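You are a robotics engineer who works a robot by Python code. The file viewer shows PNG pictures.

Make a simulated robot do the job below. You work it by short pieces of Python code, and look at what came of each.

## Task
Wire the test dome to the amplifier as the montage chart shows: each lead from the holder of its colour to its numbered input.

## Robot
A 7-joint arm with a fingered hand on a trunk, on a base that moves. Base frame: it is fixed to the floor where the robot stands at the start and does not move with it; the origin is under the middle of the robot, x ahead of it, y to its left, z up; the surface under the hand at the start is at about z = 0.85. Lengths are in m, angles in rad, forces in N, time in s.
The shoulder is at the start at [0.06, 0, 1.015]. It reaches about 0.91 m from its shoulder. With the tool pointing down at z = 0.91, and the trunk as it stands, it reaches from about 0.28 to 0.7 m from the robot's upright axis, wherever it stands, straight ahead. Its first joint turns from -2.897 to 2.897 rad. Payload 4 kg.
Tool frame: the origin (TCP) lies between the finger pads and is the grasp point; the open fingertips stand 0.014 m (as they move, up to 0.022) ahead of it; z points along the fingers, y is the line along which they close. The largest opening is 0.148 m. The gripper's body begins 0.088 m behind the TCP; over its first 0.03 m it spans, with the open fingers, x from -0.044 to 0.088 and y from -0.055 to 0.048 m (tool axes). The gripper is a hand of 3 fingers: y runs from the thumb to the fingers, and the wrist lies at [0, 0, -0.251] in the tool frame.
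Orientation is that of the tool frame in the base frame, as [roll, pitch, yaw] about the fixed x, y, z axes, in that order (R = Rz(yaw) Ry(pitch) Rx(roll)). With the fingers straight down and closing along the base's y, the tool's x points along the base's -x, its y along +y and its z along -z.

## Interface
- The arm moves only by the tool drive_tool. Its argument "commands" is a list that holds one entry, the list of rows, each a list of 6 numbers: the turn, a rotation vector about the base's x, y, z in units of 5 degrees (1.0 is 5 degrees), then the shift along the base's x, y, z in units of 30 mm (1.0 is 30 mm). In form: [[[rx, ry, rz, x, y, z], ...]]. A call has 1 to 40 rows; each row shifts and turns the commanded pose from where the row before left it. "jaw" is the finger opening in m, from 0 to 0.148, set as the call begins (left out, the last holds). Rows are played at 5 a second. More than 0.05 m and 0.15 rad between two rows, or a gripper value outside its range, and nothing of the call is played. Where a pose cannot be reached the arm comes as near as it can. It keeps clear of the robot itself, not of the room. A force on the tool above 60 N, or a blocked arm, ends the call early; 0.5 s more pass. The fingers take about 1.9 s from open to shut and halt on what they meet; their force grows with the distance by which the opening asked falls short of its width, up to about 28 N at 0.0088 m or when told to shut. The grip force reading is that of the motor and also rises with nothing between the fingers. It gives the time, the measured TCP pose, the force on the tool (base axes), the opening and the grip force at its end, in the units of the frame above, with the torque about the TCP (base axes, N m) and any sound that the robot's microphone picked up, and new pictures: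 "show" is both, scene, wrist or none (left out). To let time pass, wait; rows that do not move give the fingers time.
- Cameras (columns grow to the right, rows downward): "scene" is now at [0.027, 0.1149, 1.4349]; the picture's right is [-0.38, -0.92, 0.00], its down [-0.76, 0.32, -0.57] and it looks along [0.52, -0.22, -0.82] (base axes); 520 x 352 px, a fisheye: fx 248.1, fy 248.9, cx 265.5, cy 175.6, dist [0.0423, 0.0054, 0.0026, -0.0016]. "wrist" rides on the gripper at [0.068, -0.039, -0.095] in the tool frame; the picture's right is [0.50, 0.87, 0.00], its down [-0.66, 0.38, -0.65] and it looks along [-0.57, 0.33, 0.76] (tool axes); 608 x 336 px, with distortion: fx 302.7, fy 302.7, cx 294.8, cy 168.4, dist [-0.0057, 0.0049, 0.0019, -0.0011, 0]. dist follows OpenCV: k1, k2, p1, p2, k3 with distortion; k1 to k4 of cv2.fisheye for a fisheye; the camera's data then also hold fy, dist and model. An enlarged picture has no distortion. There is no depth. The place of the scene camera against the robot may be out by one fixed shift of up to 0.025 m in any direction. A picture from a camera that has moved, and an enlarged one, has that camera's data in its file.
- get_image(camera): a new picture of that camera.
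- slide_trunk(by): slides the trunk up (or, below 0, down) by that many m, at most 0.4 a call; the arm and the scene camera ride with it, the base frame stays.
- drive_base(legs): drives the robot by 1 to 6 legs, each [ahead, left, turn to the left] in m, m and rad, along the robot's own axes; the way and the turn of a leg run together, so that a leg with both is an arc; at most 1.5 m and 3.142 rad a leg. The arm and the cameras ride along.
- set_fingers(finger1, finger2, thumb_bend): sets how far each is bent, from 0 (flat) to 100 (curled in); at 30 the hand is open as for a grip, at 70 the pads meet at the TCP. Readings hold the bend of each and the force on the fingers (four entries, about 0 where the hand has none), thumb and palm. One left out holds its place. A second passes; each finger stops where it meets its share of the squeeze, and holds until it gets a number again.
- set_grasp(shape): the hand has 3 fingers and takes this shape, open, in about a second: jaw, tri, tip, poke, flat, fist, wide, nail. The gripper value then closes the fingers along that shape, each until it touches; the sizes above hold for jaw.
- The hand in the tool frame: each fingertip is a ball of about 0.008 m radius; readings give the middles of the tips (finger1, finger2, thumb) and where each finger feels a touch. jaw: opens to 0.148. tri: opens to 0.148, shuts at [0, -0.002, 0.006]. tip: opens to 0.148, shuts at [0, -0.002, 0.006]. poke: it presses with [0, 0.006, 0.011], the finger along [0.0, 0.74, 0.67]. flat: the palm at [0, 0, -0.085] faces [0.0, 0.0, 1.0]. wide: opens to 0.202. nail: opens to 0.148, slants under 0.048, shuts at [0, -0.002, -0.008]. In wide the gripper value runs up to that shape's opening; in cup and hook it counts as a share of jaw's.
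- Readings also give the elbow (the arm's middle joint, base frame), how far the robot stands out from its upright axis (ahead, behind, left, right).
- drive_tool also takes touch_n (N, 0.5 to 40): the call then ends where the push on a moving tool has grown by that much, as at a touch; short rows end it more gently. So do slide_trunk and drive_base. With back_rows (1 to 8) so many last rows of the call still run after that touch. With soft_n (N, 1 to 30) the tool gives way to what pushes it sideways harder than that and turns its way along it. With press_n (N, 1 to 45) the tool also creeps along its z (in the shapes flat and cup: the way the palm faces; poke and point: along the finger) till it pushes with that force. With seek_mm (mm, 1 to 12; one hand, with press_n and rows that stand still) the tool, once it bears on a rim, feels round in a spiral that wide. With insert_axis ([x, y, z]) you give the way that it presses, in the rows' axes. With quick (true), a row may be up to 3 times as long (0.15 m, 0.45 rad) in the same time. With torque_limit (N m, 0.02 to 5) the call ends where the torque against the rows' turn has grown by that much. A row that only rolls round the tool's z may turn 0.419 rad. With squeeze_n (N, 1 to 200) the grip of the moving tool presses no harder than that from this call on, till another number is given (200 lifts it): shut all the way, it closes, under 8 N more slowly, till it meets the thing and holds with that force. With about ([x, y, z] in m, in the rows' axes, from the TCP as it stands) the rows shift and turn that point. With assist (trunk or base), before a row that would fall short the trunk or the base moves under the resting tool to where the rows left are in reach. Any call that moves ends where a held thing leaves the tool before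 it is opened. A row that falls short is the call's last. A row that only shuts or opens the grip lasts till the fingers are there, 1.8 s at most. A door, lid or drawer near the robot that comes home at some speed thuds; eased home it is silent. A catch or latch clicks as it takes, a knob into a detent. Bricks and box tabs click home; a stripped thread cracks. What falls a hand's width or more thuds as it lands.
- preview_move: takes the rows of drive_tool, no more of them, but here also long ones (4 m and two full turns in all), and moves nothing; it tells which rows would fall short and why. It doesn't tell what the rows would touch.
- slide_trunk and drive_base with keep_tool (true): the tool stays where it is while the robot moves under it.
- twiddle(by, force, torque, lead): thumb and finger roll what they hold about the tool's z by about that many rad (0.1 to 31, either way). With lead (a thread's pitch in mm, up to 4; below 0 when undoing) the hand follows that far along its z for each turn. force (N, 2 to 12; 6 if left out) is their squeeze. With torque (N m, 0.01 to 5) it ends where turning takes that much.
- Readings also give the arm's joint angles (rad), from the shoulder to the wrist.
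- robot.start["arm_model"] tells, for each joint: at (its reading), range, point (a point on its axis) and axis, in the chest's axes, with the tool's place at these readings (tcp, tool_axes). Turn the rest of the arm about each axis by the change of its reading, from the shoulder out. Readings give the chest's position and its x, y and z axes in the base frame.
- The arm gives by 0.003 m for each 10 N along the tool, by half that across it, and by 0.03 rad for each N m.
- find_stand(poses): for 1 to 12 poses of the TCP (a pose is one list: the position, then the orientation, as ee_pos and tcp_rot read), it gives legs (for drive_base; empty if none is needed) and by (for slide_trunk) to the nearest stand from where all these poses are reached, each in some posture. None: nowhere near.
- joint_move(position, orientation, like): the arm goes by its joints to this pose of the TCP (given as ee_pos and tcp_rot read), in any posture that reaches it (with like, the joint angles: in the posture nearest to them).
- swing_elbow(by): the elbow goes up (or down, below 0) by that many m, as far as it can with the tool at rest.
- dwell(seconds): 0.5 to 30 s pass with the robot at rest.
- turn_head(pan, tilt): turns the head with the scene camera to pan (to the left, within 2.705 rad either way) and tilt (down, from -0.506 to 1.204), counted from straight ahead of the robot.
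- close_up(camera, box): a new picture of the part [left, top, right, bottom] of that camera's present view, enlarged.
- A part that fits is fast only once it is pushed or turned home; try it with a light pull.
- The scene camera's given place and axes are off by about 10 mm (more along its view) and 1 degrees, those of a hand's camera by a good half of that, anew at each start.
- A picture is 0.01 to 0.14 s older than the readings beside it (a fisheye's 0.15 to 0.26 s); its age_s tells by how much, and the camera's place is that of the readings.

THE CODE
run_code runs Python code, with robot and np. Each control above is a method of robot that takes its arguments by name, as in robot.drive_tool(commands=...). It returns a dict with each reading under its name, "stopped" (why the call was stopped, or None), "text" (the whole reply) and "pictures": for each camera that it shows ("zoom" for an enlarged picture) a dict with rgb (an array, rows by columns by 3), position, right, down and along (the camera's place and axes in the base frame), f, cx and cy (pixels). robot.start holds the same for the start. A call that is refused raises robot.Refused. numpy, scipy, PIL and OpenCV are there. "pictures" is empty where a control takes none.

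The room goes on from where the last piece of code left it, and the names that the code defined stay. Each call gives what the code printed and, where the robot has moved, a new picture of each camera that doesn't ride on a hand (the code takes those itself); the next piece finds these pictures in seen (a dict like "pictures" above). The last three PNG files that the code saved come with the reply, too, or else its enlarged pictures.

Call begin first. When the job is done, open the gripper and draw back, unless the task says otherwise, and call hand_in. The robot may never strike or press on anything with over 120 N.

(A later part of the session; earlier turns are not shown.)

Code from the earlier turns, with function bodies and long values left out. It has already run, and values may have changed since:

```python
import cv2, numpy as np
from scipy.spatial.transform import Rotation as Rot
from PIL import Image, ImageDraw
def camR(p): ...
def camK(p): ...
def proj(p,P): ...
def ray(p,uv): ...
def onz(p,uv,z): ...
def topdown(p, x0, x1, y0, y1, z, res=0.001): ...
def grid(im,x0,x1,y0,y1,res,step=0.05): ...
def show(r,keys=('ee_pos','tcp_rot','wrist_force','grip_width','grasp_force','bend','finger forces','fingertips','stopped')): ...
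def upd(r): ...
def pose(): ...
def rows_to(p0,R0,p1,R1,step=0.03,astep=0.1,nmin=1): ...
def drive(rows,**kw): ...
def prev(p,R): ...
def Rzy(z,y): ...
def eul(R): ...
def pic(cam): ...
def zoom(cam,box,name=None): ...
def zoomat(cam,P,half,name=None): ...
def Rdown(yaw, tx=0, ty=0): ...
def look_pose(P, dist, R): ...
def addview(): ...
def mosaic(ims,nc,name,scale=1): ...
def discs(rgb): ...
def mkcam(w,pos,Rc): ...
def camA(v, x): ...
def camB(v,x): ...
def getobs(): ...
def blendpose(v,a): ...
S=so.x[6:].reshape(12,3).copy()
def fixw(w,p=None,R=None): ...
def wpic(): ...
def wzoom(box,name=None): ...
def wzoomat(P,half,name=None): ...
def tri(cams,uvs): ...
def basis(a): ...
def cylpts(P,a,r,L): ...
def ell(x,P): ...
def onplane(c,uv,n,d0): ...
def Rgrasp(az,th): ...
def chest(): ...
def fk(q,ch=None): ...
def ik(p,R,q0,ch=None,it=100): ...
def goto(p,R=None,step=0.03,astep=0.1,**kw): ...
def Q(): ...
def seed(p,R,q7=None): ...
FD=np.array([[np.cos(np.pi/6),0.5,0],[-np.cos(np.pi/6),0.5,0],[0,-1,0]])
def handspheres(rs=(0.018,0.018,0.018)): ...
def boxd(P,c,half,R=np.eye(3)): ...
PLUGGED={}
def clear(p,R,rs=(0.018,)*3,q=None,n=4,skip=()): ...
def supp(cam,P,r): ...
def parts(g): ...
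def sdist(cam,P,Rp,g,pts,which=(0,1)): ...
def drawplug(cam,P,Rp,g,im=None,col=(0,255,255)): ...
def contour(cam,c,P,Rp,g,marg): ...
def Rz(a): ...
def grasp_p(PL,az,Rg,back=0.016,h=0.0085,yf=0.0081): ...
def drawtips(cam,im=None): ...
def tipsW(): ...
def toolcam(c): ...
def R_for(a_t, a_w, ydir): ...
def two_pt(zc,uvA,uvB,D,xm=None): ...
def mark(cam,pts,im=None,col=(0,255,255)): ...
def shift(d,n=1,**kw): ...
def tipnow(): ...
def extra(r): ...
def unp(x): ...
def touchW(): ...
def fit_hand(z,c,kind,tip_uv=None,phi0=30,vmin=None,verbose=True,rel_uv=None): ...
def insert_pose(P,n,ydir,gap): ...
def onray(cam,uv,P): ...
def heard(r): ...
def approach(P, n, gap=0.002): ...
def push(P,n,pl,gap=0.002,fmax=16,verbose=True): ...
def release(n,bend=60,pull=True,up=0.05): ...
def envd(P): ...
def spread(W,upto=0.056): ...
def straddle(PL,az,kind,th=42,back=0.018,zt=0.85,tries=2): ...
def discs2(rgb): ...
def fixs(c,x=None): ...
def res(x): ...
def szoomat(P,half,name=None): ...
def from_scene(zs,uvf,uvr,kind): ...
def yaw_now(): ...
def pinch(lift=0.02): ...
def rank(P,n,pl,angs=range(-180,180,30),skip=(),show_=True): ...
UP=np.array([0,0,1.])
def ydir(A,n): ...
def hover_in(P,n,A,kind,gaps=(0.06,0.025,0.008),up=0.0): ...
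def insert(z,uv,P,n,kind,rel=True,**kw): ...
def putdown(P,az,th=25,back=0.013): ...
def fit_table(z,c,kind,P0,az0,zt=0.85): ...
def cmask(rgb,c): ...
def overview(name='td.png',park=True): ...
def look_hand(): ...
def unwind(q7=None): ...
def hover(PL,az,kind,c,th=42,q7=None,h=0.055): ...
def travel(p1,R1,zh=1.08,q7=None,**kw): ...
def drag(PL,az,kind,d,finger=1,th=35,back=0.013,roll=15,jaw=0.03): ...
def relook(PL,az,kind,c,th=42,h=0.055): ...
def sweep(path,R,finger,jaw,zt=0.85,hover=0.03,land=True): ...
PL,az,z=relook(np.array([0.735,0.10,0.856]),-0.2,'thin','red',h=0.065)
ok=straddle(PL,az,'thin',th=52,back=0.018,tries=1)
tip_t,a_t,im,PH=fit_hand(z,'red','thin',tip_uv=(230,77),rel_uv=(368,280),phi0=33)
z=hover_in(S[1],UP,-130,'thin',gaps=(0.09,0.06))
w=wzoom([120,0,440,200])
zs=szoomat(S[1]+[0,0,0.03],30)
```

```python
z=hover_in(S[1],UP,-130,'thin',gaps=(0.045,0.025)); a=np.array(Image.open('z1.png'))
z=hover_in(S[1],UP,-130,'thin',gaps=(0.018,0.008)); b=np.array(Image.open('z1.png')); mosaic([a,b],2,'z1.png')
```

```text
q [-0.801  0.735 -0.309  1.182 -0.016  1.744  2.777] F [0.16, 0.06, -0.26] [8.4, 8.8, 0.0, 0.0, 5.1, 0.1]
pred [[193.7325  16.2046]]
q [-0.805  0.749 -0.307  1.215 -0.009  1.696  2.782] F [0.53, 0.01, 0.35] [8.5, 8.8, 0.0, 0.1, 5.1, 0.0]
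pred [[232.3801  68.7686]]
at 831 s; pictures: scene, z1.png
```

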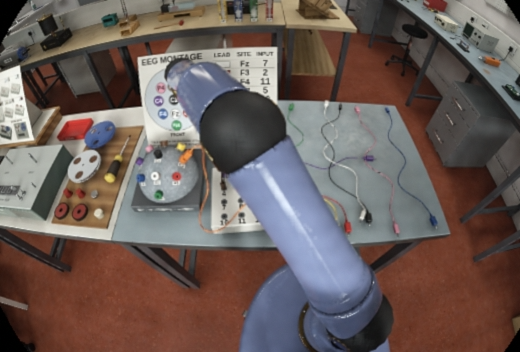

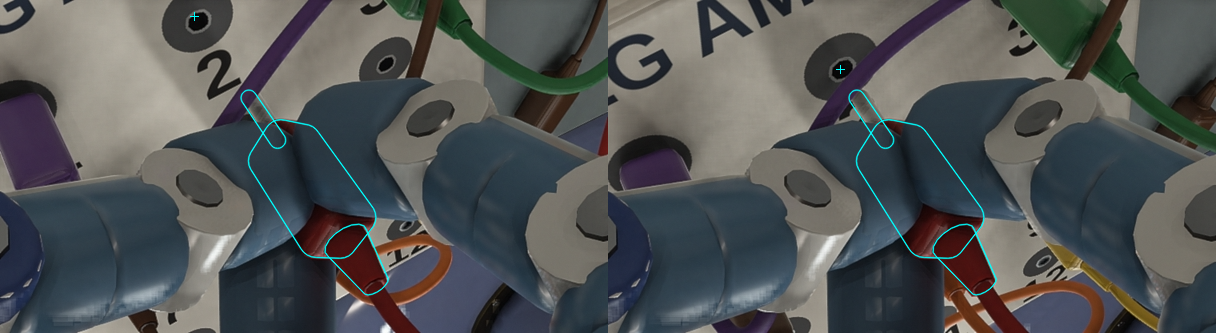

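```python
ok=insert(z,(233,70),S[1],UP,'thin')
if ok:
    PLUGGED['p_red']=(S[1],UP,0.008); ov=overview()
```

```text
corr [-0.0002 -0.      0.0002]
-0.5/-2.0:0.1,0.0 1.0/0.3:0.4,0.4 2.5/2.5:0.6,0.5 4.0/3.7:0.6,1.1 5.5/5.1:1.9,0.3 7.0/5.8:2.9,0.4 8.5/7.3:2.7,0.2 10.0/8.2:3.3,0.9 11.5/10.8:4.6,0.7 13.0/11.2:5.5,0.2 14.5/11.8:8.1,0.5 16.0/12.9:8.8,1.4 17.5/13.9:7.2,0.2 19.0/17.6:7.7,0.5 ['heard: snap']
F [0.32 0.42 7.68] fingers [9.7, 10.3, 0.0, 0.1, 5.1, 0.1]
pull [6.3, 3.9, 1.6, -1.2, -3.7]
after [0.6, -0.3, -0.5] [0.1, 0.0, 0.0, 0.0, 0.0, 0.0] []
q [ 0.457  0.489 -1.065  1.157  0.431  1.712 -0.356] elbow [0.1529, 0.0291, 1.3018] [(0.392, 'amp', 'forearm')]
at 861 s; pictures: scene, z1.png, td.png
```

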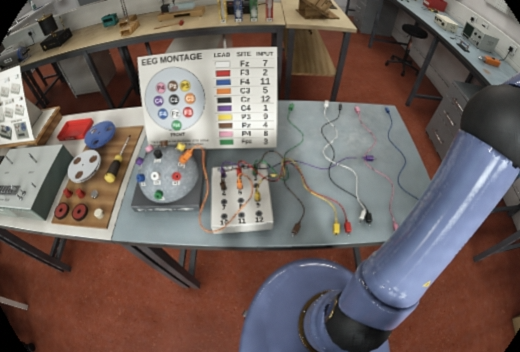

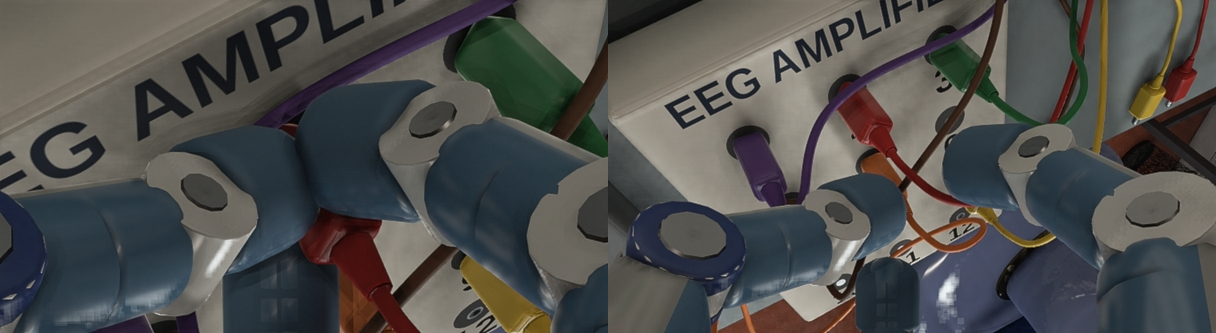

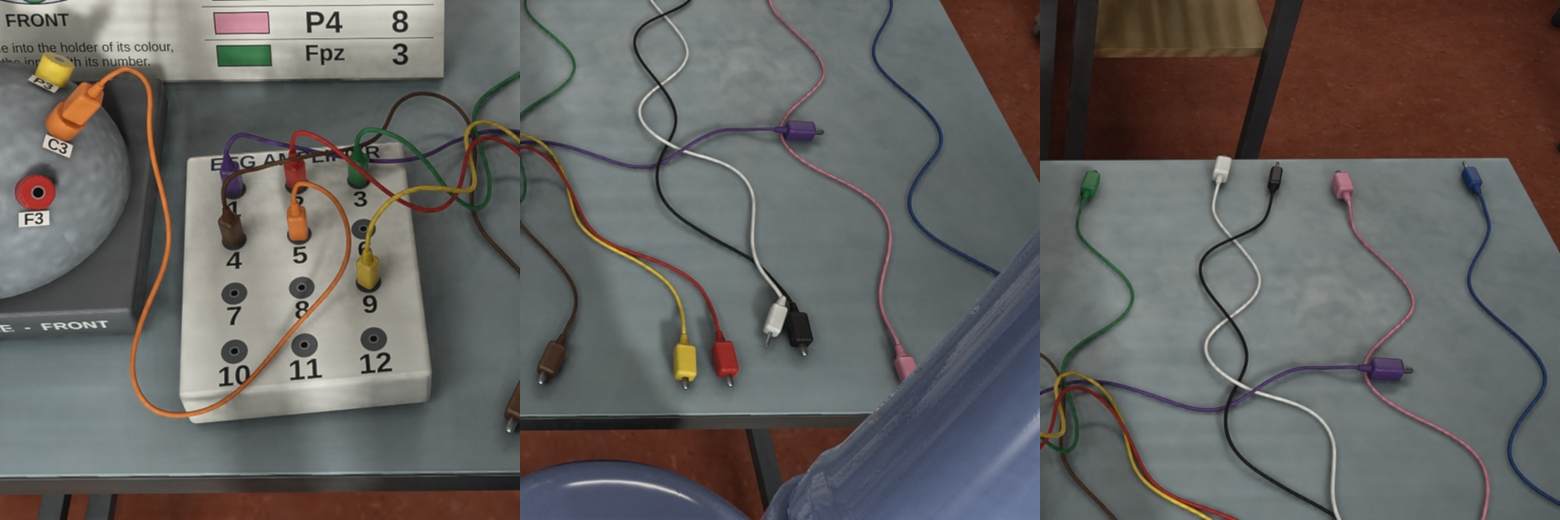

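```python
unwind()
def pick_light(PL,az,c,kind='thick',q7=None,th=25,back=0.012):
    PL,az,z=hover(PL,az,kind,c,th=th,q7=q7)
    if not straddle(PL,az,kind,th=th,back=back): return False
    r=upd(robot.set_fingers(finger1=72,finger2=72)); print(r['finger forces'],touchW())
    r=shift([0,0,0.02],4); print(r['finger forces'],r.get('touch'))
    wzoom([150,0,450,220],'z2.png'); return min(r['finger forces'][:2])>0.5
PL,az=from_scene(ov[2],(1404-1040,370),(1362-1040,368),'thick'); print(PL,np.degrees(az))
ok=pick_light(PL,az,'purple')
if ok:
    for P_,a_ in (([0.46,-0.03,0.94],-100),([0.43,0.03,0.98],-150),([0.40,0.09,0.96],-210),([0.385,0.125,0.92],-250)):
        r=goto(P_,Rgrasp(np.radians(a_),np.radians(25)),step=0.012,astep=0.08); print(r['finger forces'][:2],r['wrist_force'])
    putdown([0.38,0.145],np.radians(-250),back=0.012)
    ov=overview()
```

```text
unwound [ 1.08   0.333 -0.024  1.155  0.007  1.648 -0.056] None
[ 0.4704 -0.0613  0.8575] -94.09199707564852
[(0.1719, 'chart', 'wrist'), (0.2376, 'amp', 'forearm')]
q [ 0.449  0.463  0.424  1.738 -0.707  1.101 -1.192] elbow [0.1782, 0.0709, 1.2976] [(0.1813, 'chart', 'wrist')]
fit purple thick [ 0.47   -0.0596 -1.6647] inl 201 n 203 med 0.65
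STOPPED stopped in row 11: the force on the tool changed by as much as was asked; the commanded pose now lies on the row's line, as far along as the tool got
[ 0.4526 -0.0432  0.86    0.4914 -0.0461  0.8606] [0.5, 0.0, 0.0, 0.1, 0.0, 0.0] [[0.4548, -0.0442, 0.8505], None, None]
STOPPED stopped in row 2: the force on the tool changed by as much as was asked; the commanded pose now lies on the row's line, as far along as the tool got
[ 0.4524 -0.0469  0.8596  0.4877 -0.0502  0.859 ] [0.6, 0.8, 0.0, 0.0, 0.1, 0.1] [[0.4569, -0.0481, 0.8489], [0.4836, -0.0504, 0.849], None]
[0.9, 0.9, 0.0, 0.1, 0.0, 0.1] [[0.4631, -0.0476, 0.8592], [0.4779, -0.049, 0.8594], None]
[1.0, 1.0, 0.0, 0.0, 0.1, 0.1] [[0.0084, 0.0078, 0.0072], [-0.0073, 0.008, 0.0069], None]
[1.0, 1.1] [0.7, 0.0, 0.3]
[1.0, 1.0] [-0.6, 0.6, -0.4]
[1.0, 1.0] [-0.2, 0.7, -0.8]
[1.0, 1.0] [-0.7, 0.6, 0.2]
STOPPED stopped in row 7: the force on the tool changed by as much as was asked; the commanded pose now lies on the row's line, as far along as the tool got
[0.3979 0.1397 0.8603 0.3706 0.1299 0.861 ]
q [ 0.864  0.342 -0.339  1.164  0.106  1.651 -0.126] elbow [0.0965, 0.0155, 1.3173] [(0.4263, 'amp', 'forearm')]
at 911 s; pictures: scene, z1.png, z2.png, td.png
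```

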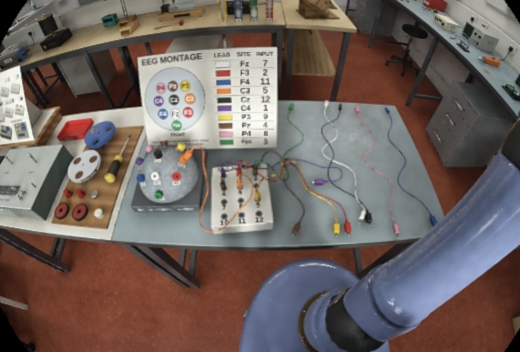

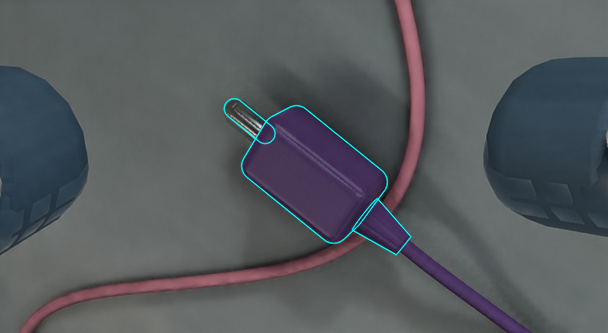

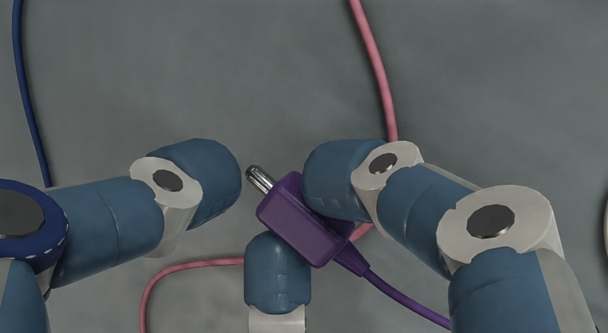

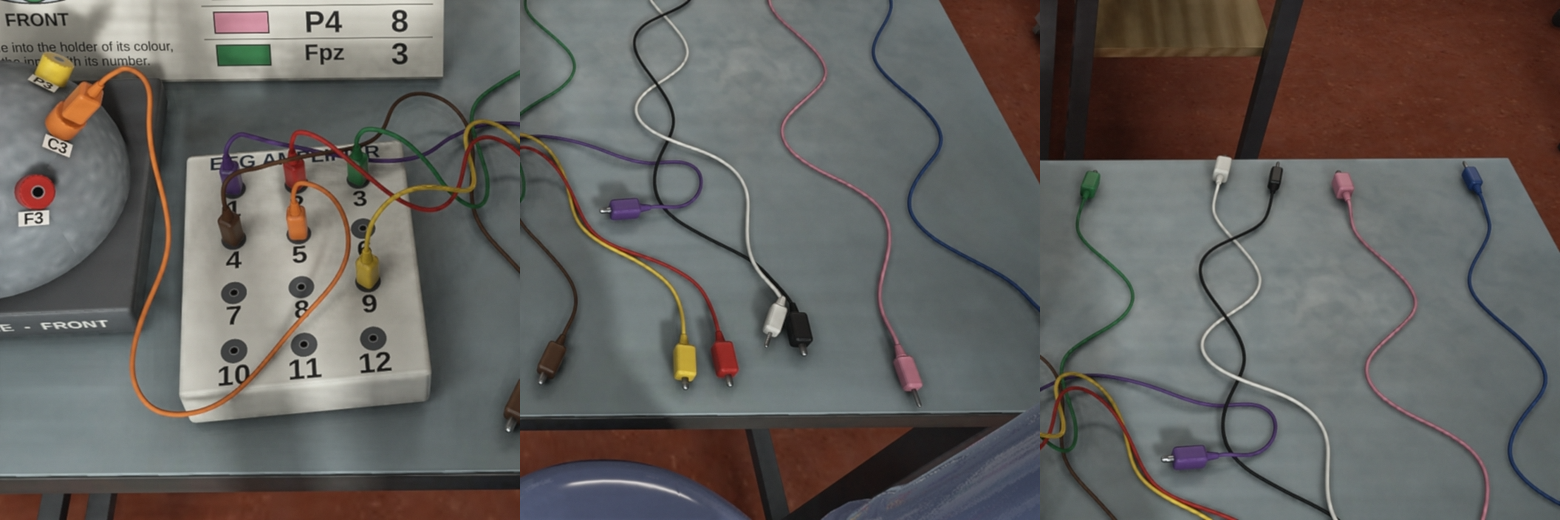

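```python
PL,az=from_scene(ov[1],(771-520,333),(782-520,298),'thin'); print(PL,np.degrees(az))
PB,azB=from_scene(ov[1],(801-520,340),(794-520,306),'thick'); print(PB,np.degrees(azB))
print(from_scene(ov[1],(728-520,375),(720-520,335),'thick'),from_scene(ov[1],(912-520,388),(900-520,350),'thin'))
R=Rdown(np.radians(-30),0,0); R=Rot.from_rotvec([0.6,0,0]).as_matrix()@R; p=look_pose([0.27,0.0,0.85],0.24,R); print(p,clear(p,R,rs=(0.06,)*3))
travel(p,R,jaw=0.12); upd(robot.dwell(seconds=0.5))
z=wzoomat([0.27,0.0,0.855],75)
Image.fromarray(np.array(grid(topdown(z,0.2,0.38,-0.11,0.11,0.856,0.0003),0.2,0.38,-0.11,0.11,0.0003,0.02))).save('z1.png')
```

```text
[0.2646 0.0305 0.8559] 151.7832662481441
[0.2577 0.009  0.8575] 175.65532532547454
(array([0.2292, 0.0728, 0.8575]), np.float64(3.119487920522553)) (array([ 0.2183, -0.0659,  0.8559]), np.float64(3.096521150833877))
[0.2697 0.0157 0.9658] [(0.069, 'table', 'f2tip'), (0.2256, 'amp', 'thtip'), (0.2509, 'p_yellow', 'f1tip'), (0.2658, 'p_green', 'f1tip')]
q [ 0.597  0.162 -0.204  2.065  0.438  1.4   -0.475] elbow [0.0786, 0.076, 1.3398] [(0.2378, 'amp', 'thtip')]
at 917 s; pictures: scene, z1.png
```

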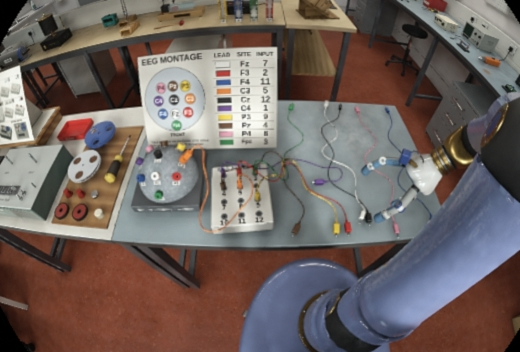

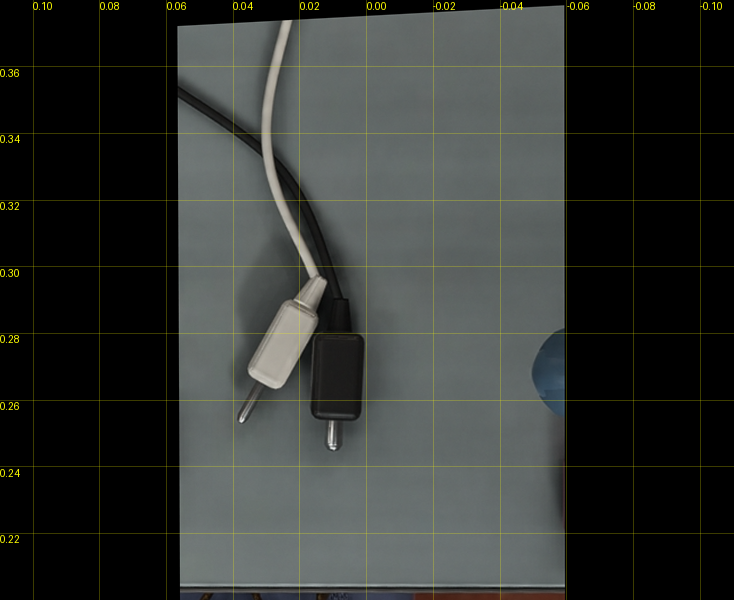

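```python
R=Rgrasp(np.pi,np.radians(-13)); ft=np.array([0,-0.082,0.006]); p=np.array([0.24,0.023,0.8595])-R@ft
print(p,clear(p,R,rs=(0.082,)*3,q=seed(p,R)[0]),(R@(FD*0.082).T).T+p)
goto(p+[0,0,0.08],R,jaw=0.148)
def sweep(path,R,finger,jaw,zt=0.85,hover=0.03):
    r_=0.008+jaw*0.5; ft=FD[finger]*r_+[0,0,0.006]
    P0=np.r_[path[0],zt+0.0095]
    goto(P0-R@ft+[0,0,hover],R,jaw=jaw,step=0.015)
    shift(np.r_[(P0-tipsW()[finger])[:2],0]*0.7)
    r=shift([0,0,-hover-0.002],int(hover/0.002),touch_n=2.0); print('down',tipsW()[finger],r['finger forces'],touchW())
    if tipsW()[finger][2]>zt+0.0125: print('NOT DOWN'); shift([0,0,hover],4); return False
    shift([0,0,0.001])
    for a,b in zip(path[:-1],path[1:]):
        d=np.r_[np.array(b)-a,0]; r=shift(d,max(1,int(np.linalg.norm(d)/0.003)),touch_n=5); print(tipsW()[finger],r['finger forces'][:2],r['finger forces'][4])
        if r['stopped']: break
    shift([0,0,hover],4); return True
sweep([(0.24,0.023),(0.258,0.022),(0.274,0.022),(0.282,0.030),(0.272,0.018),(0.268,-0.012)],R,2,0.148)
def topview(P,name='z1.png',half=0.1):
    R=Rot.from_rotvec([0.6,0,0]).as_matrix()@Rdown(np.radians(-30)); p=look_pose([P[0],P[1],0.85],0.27,R)
    goto(p+[0,0,0.0],R,jaw=0.148); upd(robot.dwell(seconds=0.5))
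    z=wzoomat([P[0],P[1],0.855],110); b=(P[0]-half,P[0]+half,P[1]-half,P[1]+half)
    Image.fromarray(np.array(grid(topdown(z,*b,0.856,0.00035),*b,0.00035,0.02))).save(name); return z
shift([0,0,0.05],3)
z=topview([0.28,0.01])
```

```text
[0.3185 0.023  0.8838] [(0.0015, 'table', 'thtip'), (0.161, 'amp', 'cam'), (0.1908, 'p_yellow', 'cam'), (0.1996, 'p_green', 'f1dip')] [[ 0.3585  0.094   0.893 ]
 [ 0.3585 -0.048   0.893 ]
 [ 0.2387  0.023   0.8653]]
STOPPED stopped in row 15: the force on the tool changed by as much as was asked; the commanded pose now lies on the row's line, as far along as the tool got
down [0.2399 0.0235 0.8574] [0.0, 0.0, 0.0, 0.0, 0.3, 0.1] None
[0.2597 0.0225 0.858 ] [0.0, 0.0] 0.0
[0.2736 0.022  0.8576] [0.0, 0.1] 0.0
[0.2824 0.0305 0.8595] [0.0, 0.0] 0.0
[0.2721 0.0175 0.8593] [0.0, 0.0] 0.0
[ 0.2678 -0.0128  0.8583] [0.0, 0.0] 0.0
at 938 s; pictures: scene, z1.png
```

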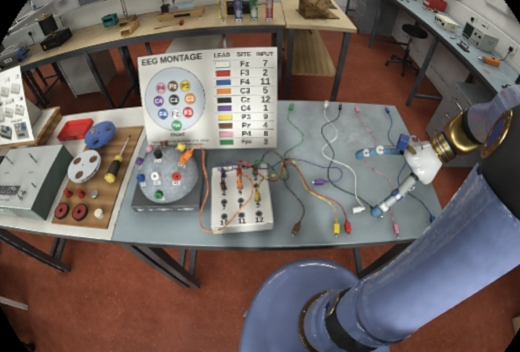

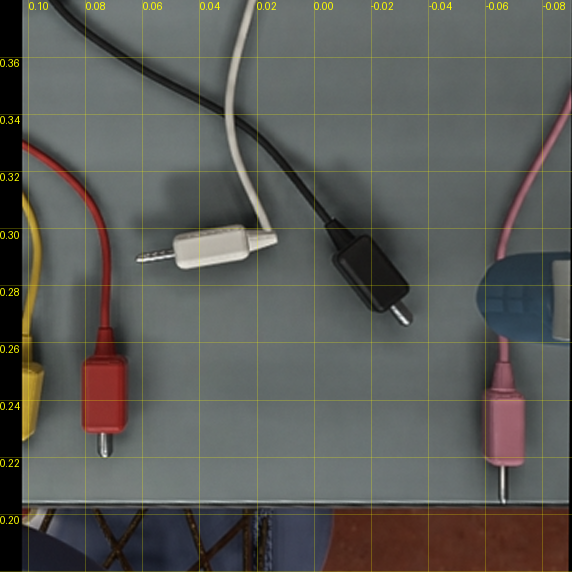

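```python
PL,az,z=hover(np.array([0.292,0.049,0.856]),np.radians(98),'thin','white',th=46)
```

```text
[(0.2041, 'amp', 'thdip'), (0.235, 'p_yellow', 'thdip')]
q [ 0.679  0.468 -0.079  1.876  0.497  1.494  0.45 ] elbow [0.1525, 0.0133, 1.2985] [(0.2306, 'amp', 'thd')]
fit white thin [0.2916 0.0495 1.7436] inl 99 n 194 med 1.20
at 946 s; pictures: scene, z1.png
```

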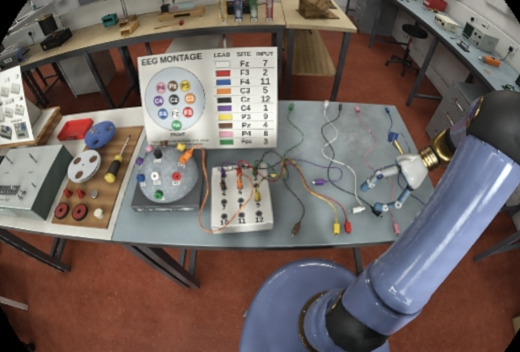

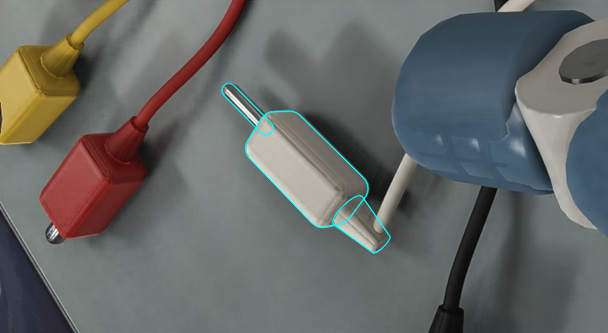

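```python
ok=straddle(PL,az,'thin',th=46,back=0.0175,tries=1)
if ok and pinch():
    p,R=pose(); goto(p+[0.01,0,0.06],step=0.015)
    goto([0.37,0.10,1.02],Rdown(np.radians(-60)),step=0.015,astep=0.08)
    goto([0.37,0.22,1.04],Rdown(np.radians(-45)),step=0.015,astep=0.08)
    a=szoomat([0.6,0.08,0.87],60)
    goto([0.32,0.33,1.04],Rdown(np.radians(-35)),step=0.015,astep=0.08)
    b=szoomat([0.55,0.08,0.87],60); mosaic([a['rgb'],b['rgb']],2,'z3.png')
    z=look_hand()
```

```text
STOPPED stopped in row 11: the force on the tool changed by as much as was asked; the commanded pose now lies on the row's line, as far along as the tool got
[0.3128 0.035  0.8594 0.2776 0.0293 0.8585] [0.5, 0.9, 0.0, 0.1, 0.0, 0.1] [[0.3083, 0.038, 0.8514], [0.2815, 0.0333, 0.8503], None]
STOPPED stopped in row 3: the force on the tool changed by as much as was asked; the commanded pose now lies on the row's line, as far along as the tool got
[0.3094 0.0365 0.8592 0.2808 0.0306 0.8585] [0.4, 0.8, 0.0, 0.0, 0.0, 0.1] [[0.3073, 0.0389, 0.8495], [0.2819, 0.0336, 0.8494], None]
pinch [1.7, 1.9] [[0.3006, 0.0356, 0.8581], [0.2874, 0.0331, 0.858], None]
lift [1.8, 1.8] [[0.0051, 0.0061, 0.0071], [-0.0069, 0.0073, 0.007], None]
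closed [10.8, 10.7, 0.0, 0.0, 4.2, 0.1] [[0.0098, 0.0037, 0.0055], [-0.0125, 0.006, 0.005], [-0.0001, -0.0048, 0.0033]] [[0.0035, 0.0029, 0.0057], [-0.0073, 0.0051, 0.005], [-0.0001, -0.0001, 0.0074]]
hold [11.8, 11.9, 0.0, 0.0, 2.1, 0.0] [-0.06, 0.02, -0.04]
at 972 s; pictures: scene, z2.png, z3.png, z1.png
```

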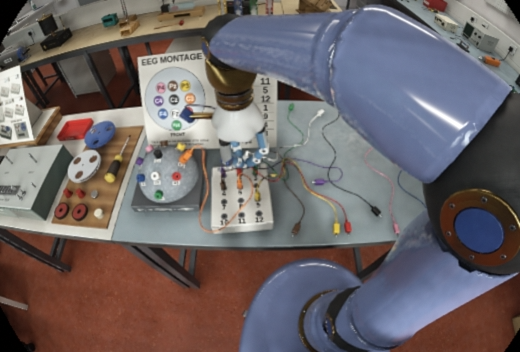

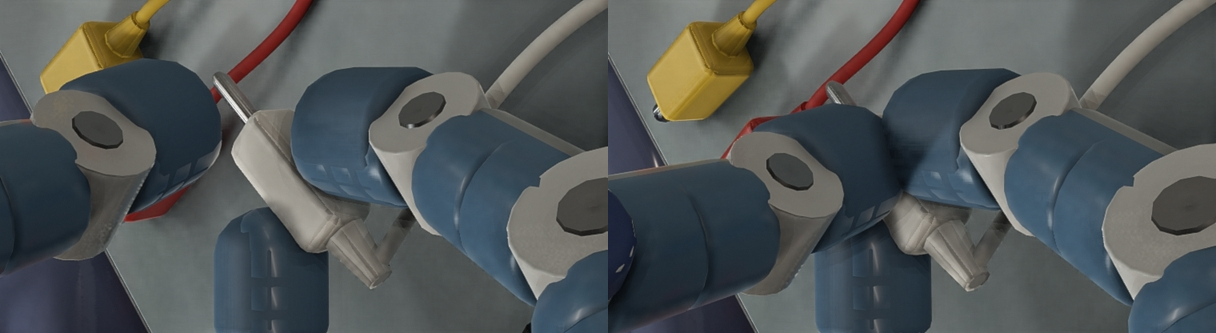

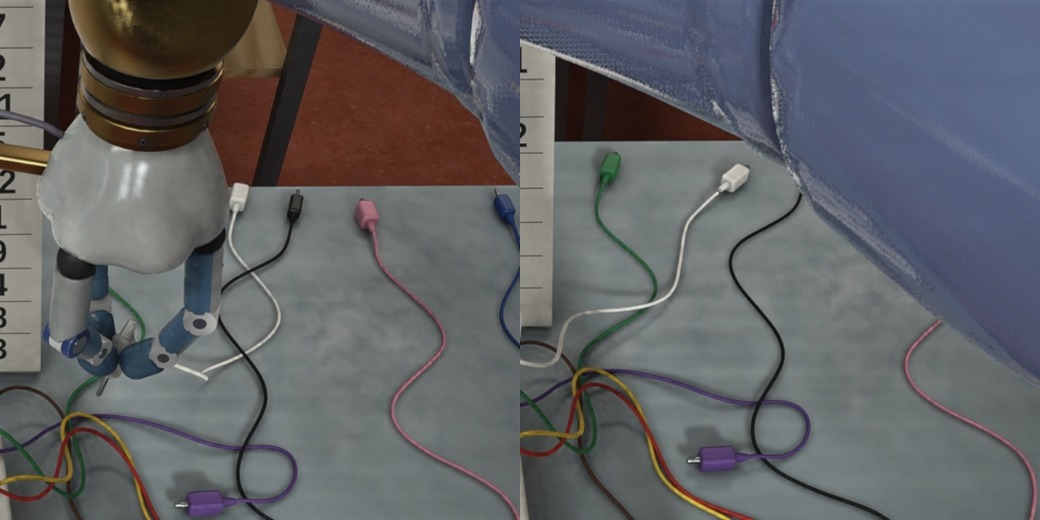

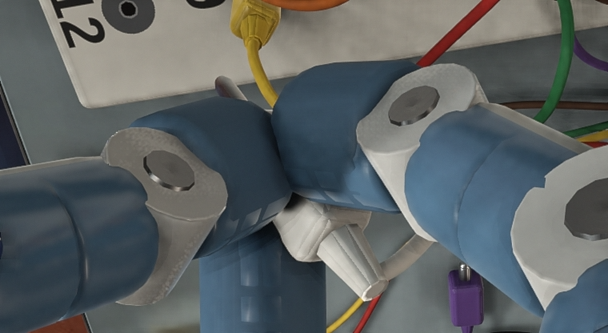

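```python
tip_t,a_t,im,PH=fit_hand(z,'white','thin',tip_uv=(224,85),rel_uv=(374,288),phi0=33)
Image.fromarray(im).save('z2.png')
rank(S[6],UP,0.014,angs=range(-90,31,20))
```

```text
in hand: back 0.0176 side -0.0001 off 0.0045 phi 32.2 yaw -3.5 roll -1.5 n 76 med 0.64 extra [-0.6 -2.3 -0.4  0.1 -0.4 -0.8 -0.1] tip [-0.003  -0.0091  0.0346] a [-0.0617 -0.5326  0.8441]
-90 ik 0.000 q [-1.   0.5 -0.   1.7 -0.4  1.4  2.7] [(0.0029, 'e_orange', 'cam'), (0.0033, 'p_brown', 'f1dip'), (0.0034, 'amp', 'thd')]
-70 ik 0.000 q [-1.   0.4 -0.   1.8 -0.5  1.2  2.5] [(0.0034, 'amp', 'thd'), (0.0071, 'p_brown', 'f1dip'), (0.0108, 'h_red', 'cam')]
-50 ik 0.000 q [-1.1  0.3 -0.   2.  -0.6  1.1  2.3] [(0.0034, 'amp', 'thd'), (0.0134, 'p_brown', 'f1d'), (0.038, 'h_white', 'cam')]
-30 ik 0.000 q [-1.1  0.2 -0.   2.2 -0.8  0.9  2.1] [(0.0034, 'amp', 'thd'), (0.0194, 'p_brown', 'f1d'), (0.0411, 'p_orange', 'f2d')]
-10 ik 0.000 q [-1.1  0.1 -0.   2.4 -0.9  0.6  1.9] [(0.0034, 'amp', 'thd'), (0.0254, 'p_brown', 'f1d'), (0.0344, 'p_orange', 'f2dip')]
10 ik 0.000 q [-0.9 -0.   0.   2.5 -1.   0.4  1.6] [(0.0034, 'amp', 'thd'), (0.0257, 'p_orange', 'f2dip'), (0.026, 'p_brown', 'f2tip')]
30 ik 0.000 q [-0.8 -0.1  0.   2.5 -0.4  0.1  0.6] [(0.0034, 'amp', 'thd'), (0.0185, 'p_orange', 'f2dip'), (0.0202, 'p_brown', 'f2d')]
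at 972 s; pictures: z2.png
```

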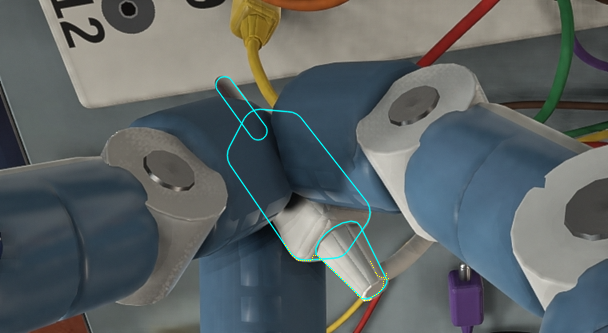

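```python
z=hover_in(S[6],UP,-40,'thin')
```

```text
q [-0.518  0.257  0.651  2.079 -0.808  1.121  2.309] F [-0.04, -0.3, -0.7] [11.8, 11.9, 0.0, 0.1, 2.0, 0.0]
pred [[222.7184  77.0878]]
at 977 s; pictures: scene, z1.png
```

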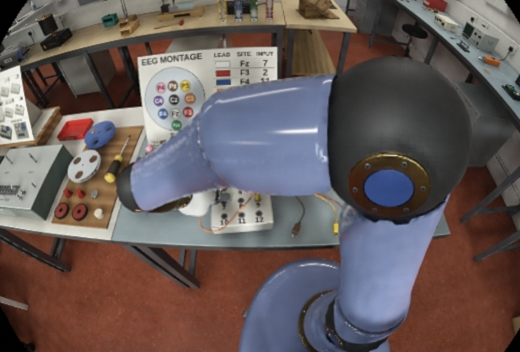

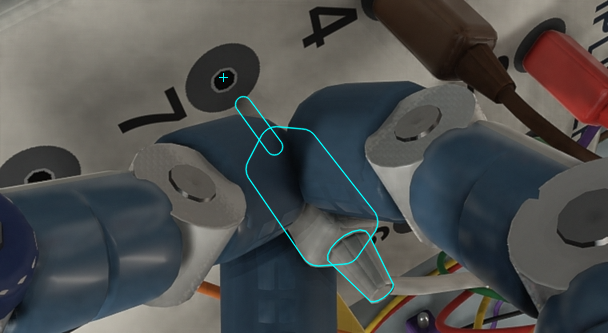

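```python
ok=insert(z,(224,79),S[6],UP,'thin')
if ok:
    PLUGGED['p_white']=(S[6],UP,0.008); ov=overview()
```

```text
corr [ 0.0001 -0.0003  0.0003]
-0.5/0.2:0.1,0.5 1.0/1.9:0.1,0.1 2.5/3.6:0.2,0.1 4.0/3.9:0.9,0.2 5.5/5.2:2.4,0.4 7.0/7.2:1.8,0.5 8.5/8.8:2.0,0.2 10.0/9.5:3.8,0.4 11.5/9.9:4.7,0.7 13.0/10.7:5.8,0.5 14.5/12.4:7.6,0.6 16.0/13.6:6.1,0.4 17.5/14.5:6.0,0.4 ['heard: snap']
F [-0.1   0.37  5.98] fingers [13.5, 13.1, 0.0, 0.1, 2.2, 0.1]
pull [3.4, 1.4, -1.4]
after [0.6, -0.1, 0.7] [0.1, 0.0, 0.1, 0.0, 0.0, 0.0] []
q [ 0.59   0.415 -0.794  1.157  0.291  1.681 -0.253] elbow [0.1254, 0.0233, 1.3082] [(0.4072, 'amp', 'forearm')]
at 1007 s; pictures: scene, z1.png, td.png
```

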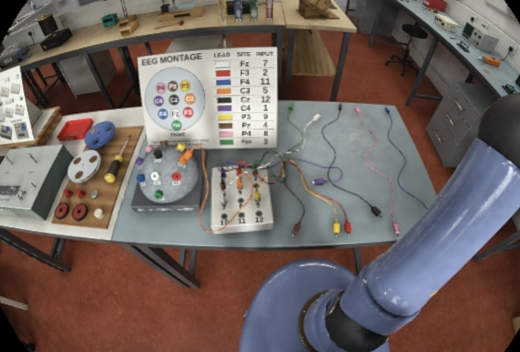

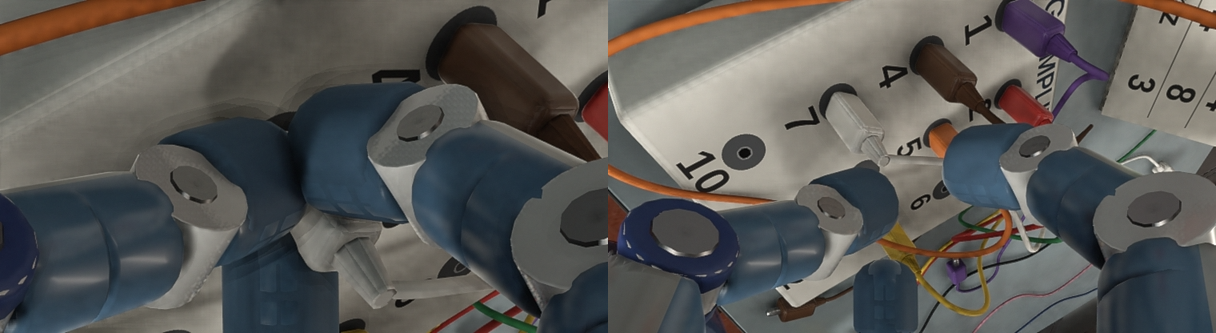

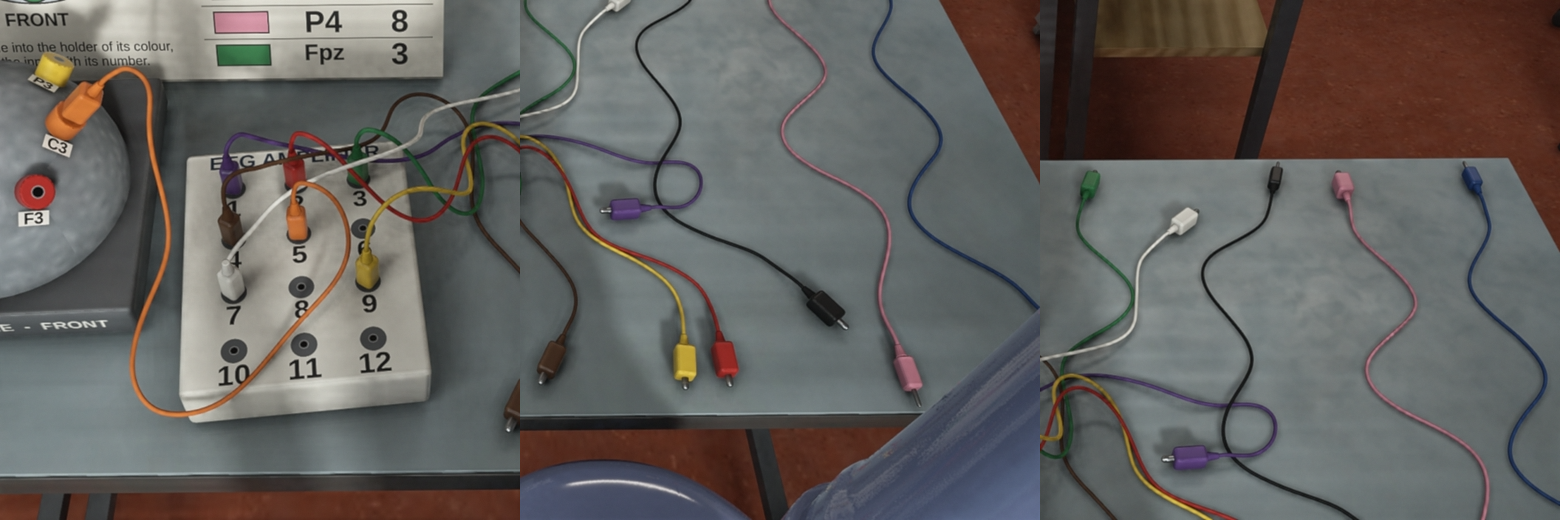

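```python
unwind()
PL,az=from_scene(ov[2],(1174-1040,458),(1218-1040,455),'thick'); print(PL,np.degrees(az))
ok=pick_light(PL,az,'purple')
if ok:
    a0=np.degrees(az)
    for P_,a_ in (([0.395,0.09,0.93],a0+10),([0.40,0.04,0.96],160),([0.44,0.0,0.96],220),([0.50,-0.005,0.93],290)):
        r=goto(P_,Rgrasp(np.radians(a_),np.radians(25)),step=0.012,astep=0.08); print(r['finger forces'][:2],r['wrist_force'])
    putdown([0.525,-0.01],np.radians(-60),back=0.012)
    wzoom([100,0,500,260],'z2.png')
    PL,az=from_scene(ov[2],(1276-1040,168),(1273-1040,194),'thin'); print(PL,np.degrees(az))
    PL,az,z=hover(PL,az,'thin','black',th=50,q7=2.5)
```

```text
unwound [ 1.105  0.337  0.01   1.15  -0.009  1.655 -0.042] None
[0.3832 0.1434 0.8575] 94.15234098181512
[(0.104, 'amp', 'thdip'), (0.1299, 'p_green', 'thpip')]
q [0.609 0.332 0.353 1.918 0.333 1.086 1.051] elbow [0.1335, 0.0603, 1.3196] [(0.1362, 'amp', 'thdip')]
fit purple thick [0.3823 0.1441 1.6357] inl 200 n 205 med 0.47
STOPPED stopped in row 11: the force on the tool changed by as much as was asked; the commanded pose now lies on the row's line, as far along as the tool got
[0.4024 0.1309 0.8598 0.3646 0.1276 0.8602] [0.3, 1.1, 0.1, 0.1, 0.1, 0.1] [[0.3988, 0.1313, 0.8497], [0.3683, 0.1294, 0.8505], None]
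STOPPED stopped in row 2: the held thing left the tool; the commanded pose is now the measured one
[0.3999 0.1312 0.8592 0.3656 0.1288 0.86  ] [0.1, 0.0, 0.0, 0.1, 0.1, 0.0] None
[3.5, 4.4, 0.0, 0.0, 0.0, 0.1] [[0.3915, 0.1325, 0.8568], [0.3751, 0.1334, 0.8549], None]
[2.5, 2.3, 0.1, 0.0, 0.0, 0.0] [[0.0084, 0.0068, 0.007], [-0.006, 0.0075, 0.0089], None]
[2.4, 2.4] [-0.3, 0.2, -0.7]
[2.4, 2.5] [-0.3, -0.3, -1.0]
[2.4, 2.4] [-0.3, 0.1, 0.1]
[2.4, 2.4] [0.4, 0.4, 0.4]
STOPPED stopped in row 7: the force on the tool changed by as much as was asked; the commanded pose now lies on the row's line, as far along as the tool got
[ 0.5081 -0.0096  0.8603  0.5328  0.0038  0.861 ]
[ 0.739  -0.0058  0.8559] -14.972377893005229
[(0.1412, 'chart', 'forearm'), (0.2156, 'amp', 'forearm')]
q [ 0.047  0.668 -0.188  1.571  0.6    0.052  2.672] elbow [0.2458, 0.1158, 1.2526] [(0.1654, 'chart', 'forearm')]
fit black thin [ 0.7347 -0.0061 -0.3094] inl 162 n 173 med 0.52
at 1060 s; pictures: scene, z2.png, z1.png
```

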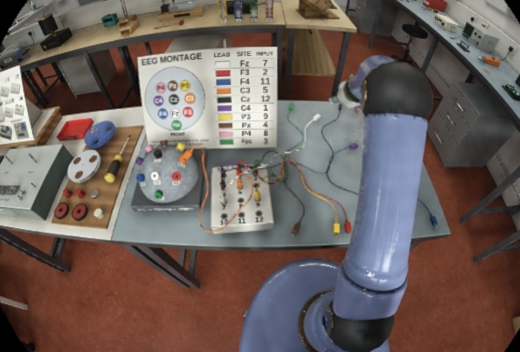

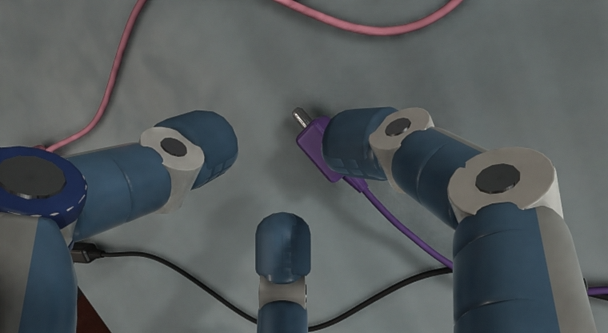

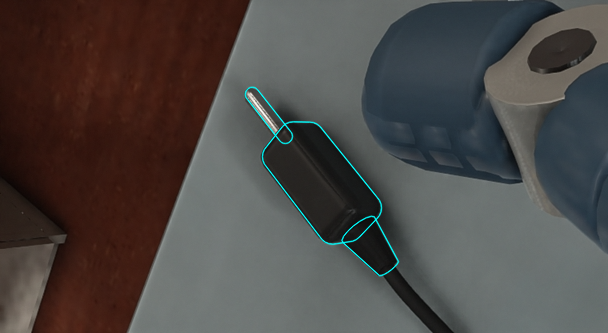

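```python
ok=straddle(PL,az,'thin',th=48,back=0.0175,tries=1)
if ok and pinch():
    p,R=pose(); goto(p+[-0.05,0,0.07],step=0.015)
    goto([0.52,0.03,1.03],Rdown(np.radians(-170)),step=0.02,astep=0.08)
    goto([0.39,0.14,1.05],Rdown(np.radians(-100)),step=0.02,astep=0.1)
    goto([0.29,0.25,1.03],Rdown(np.radians(-55)),step=0.02,astep=0.1)
    z=look_hand()
```

```text
[ 0.7103 -0.0186  0.8596  0.721   0.0159  0.8596] [0.0, 0.1, 0.0, 0.1, 0.0, 0.0] None
[ 0.7114 -0.0178  0.8592  0.7209  0.0114  0.859 ] [1.1, 0.1, 0.0, 0.1, 0.0, 0.1] [[0.712, -0.0204, 0.8514], None, None]
pinch [2.1, 2.4] [[0.7152, -0.0108, 0.8595], [0.7203, -0.0004, 0.8601], None]
lift [2.2, 2.2] [[0.0086, 0.0066, 0.0076], [-0.0047, 0.0074, 0.0069], None]
closed [11.1, 10.9, 0.1, 0.0, 4.5, 0.0] [[0.0133, 0.0045, 0.0059], [-0.0091, 0.0031, 0.0058], [0.0001, -0.0042, 0.0038]] [[0.0071, 0.0055, 0.0059], [-0.0042, 0.0045, 0.0056], [-0.0002, 0.0003, 0.0078]]
hold [12.5, 12.3, 0.0, 0.0, 2.9, 0.0] [0.03, -0.08, -0.21]
at 1085 s; pictures: scene, z2.png, z1.png
```

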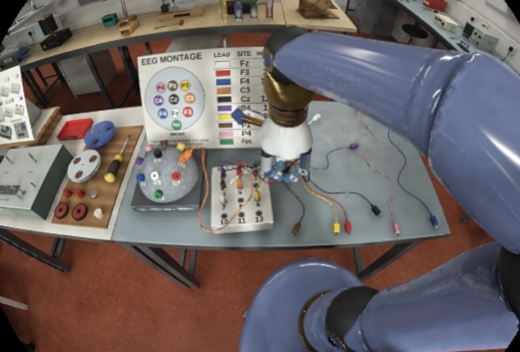

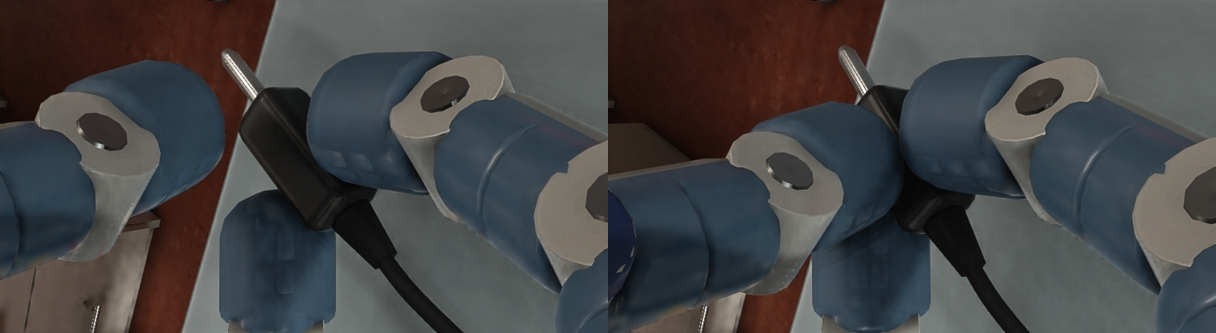

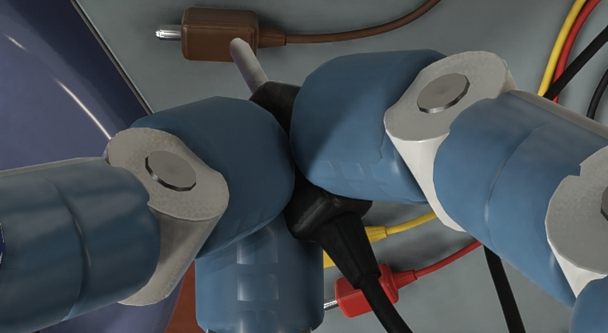

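```python
tip_t,a_t,im,PH=fit_hand(z,'black','thin',tip_uv=(239,47),rel_uv=(364,277),phi0=33)
Image.fromarray(im).save('z2.png')
rank(S[11],UP,0.014,angs=range(-100,-30,20))
z=hover_in(S[11],UP,-65,'thin')
```

```text
in hand: back 0.0196 side -0.0005 off 0.0047 phi 31.2 yaw 4.3 roll 5.2 n 88 med 1.38 extra [-2.7  2.8  1.4  0.8  2.5  1.1  1.1] tip [ 0.0039 -0.0096  0.0364] a [ 0.0748 -0.5162  0.8532]
-100 ik 0.000 q [-0.8  0.4 -0.   1.9 -0.2  1.4  2.7] [(0.0023, 'p_yellow', 'f1dip'), (0.006, 'amp', 'thd'), (0.006, 'p_white', 'thpip')]
-80 ik 0.000 q [-0.9  0.3 -0.   2.  -0.4  1.3  2.5] [(0.0016, 'p_yellow', 'f1dip'), (0.006, 'amp', 'thd'), (0.0249, 'p_white', 'thpip')]
-60 ik 0.000 q [-1.   0.2 -0.   2.1 -0.5  1.2  2.3] [(0.006, 'amp', 'thd'), (0.0065, 'p_yellow', 'f1dip'), (0.0423, 'p_orange', 'f1pip')]
-40 ik 0.000 q [-1.   0.1 -0.   2.3 -0.6  1.   2.1] [(0.006, 'amp', 'thd'), (0.0133, 'p_yellow', 'f1d'), (0.0445, 'p_white', 'f1pip')]
q [-0.846  0.199  0.106  2.072 -0.457  1.279  2.34 ] F [0.24, -0.16, 0.29] [12.5, 12.4, 0.1, 0.0, 2.7, 0.1]
pred [[238.4652  30.0277]]
at 1090 s; pictures: scene, z2.png, z1.png
```

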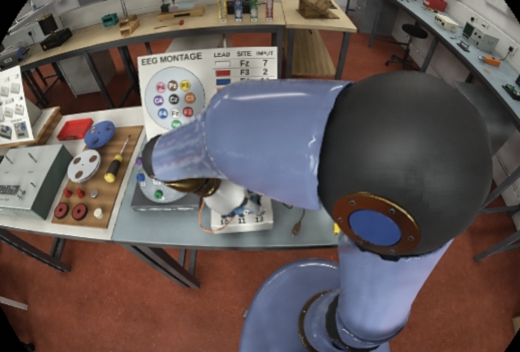

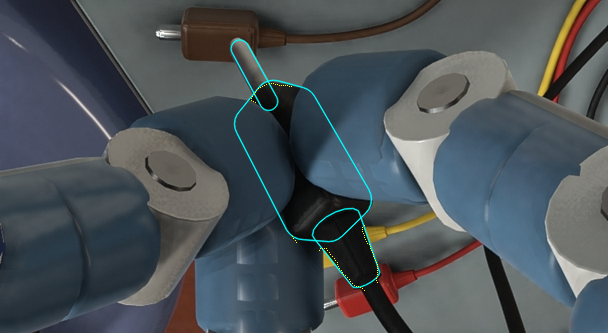

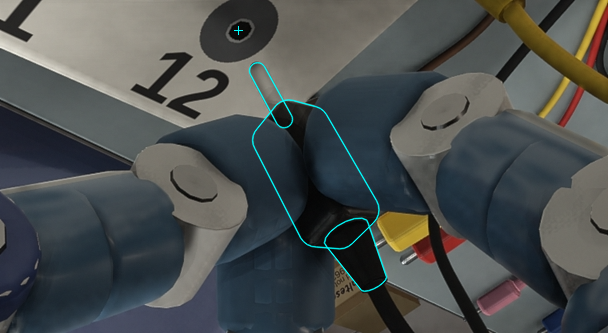

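```python
ok=insert(z,(240,31),S[11],UP,'thin')
if ok:
    PLUGGED['p_black']=(S[11],UP,0.008); ov=overview()
```

```text
corr [ 0.0001 -0.0002  0.0002]
-0.5/-0.5:0.1,0.2 1.0/1.8:-0.1,0.3 2.5/3.3:0.1,0.4 4.0/3.7:0.4,0.4 5.5/4.7:2.4,0.8 7.0/7.5:2.0,0.7 8.5/8.4:1.9,0.5 10.0/9.3:2.9,0.5 11.5/10.5:5.2,1.3 13.0/12.0:7.0,0.5 14.5/12.5:6.4,1.0 16.0/14.7:6.0,1.0 ['heard: snap']
F [-0.9   0.35  6.  ] fingers [13.0, 13.7, 0.1, 0.0, 3.0, 0.1]
pull [4.3, 1.6, -2.3]
after [-1.0, 1.1, 0.3] [0.0, 0.1, 0.0, 0.0, 0.0, 0.0] []
q [-1.299 -0.658 -1.707  1.154 -0.679  1.815  0.4  ] elbow [-0.0115, -0.0788, 1.2771] [(0.4838, 'amp', 'forearm')]
at 1119 s; pictures: scene, z1.png, td.png
```

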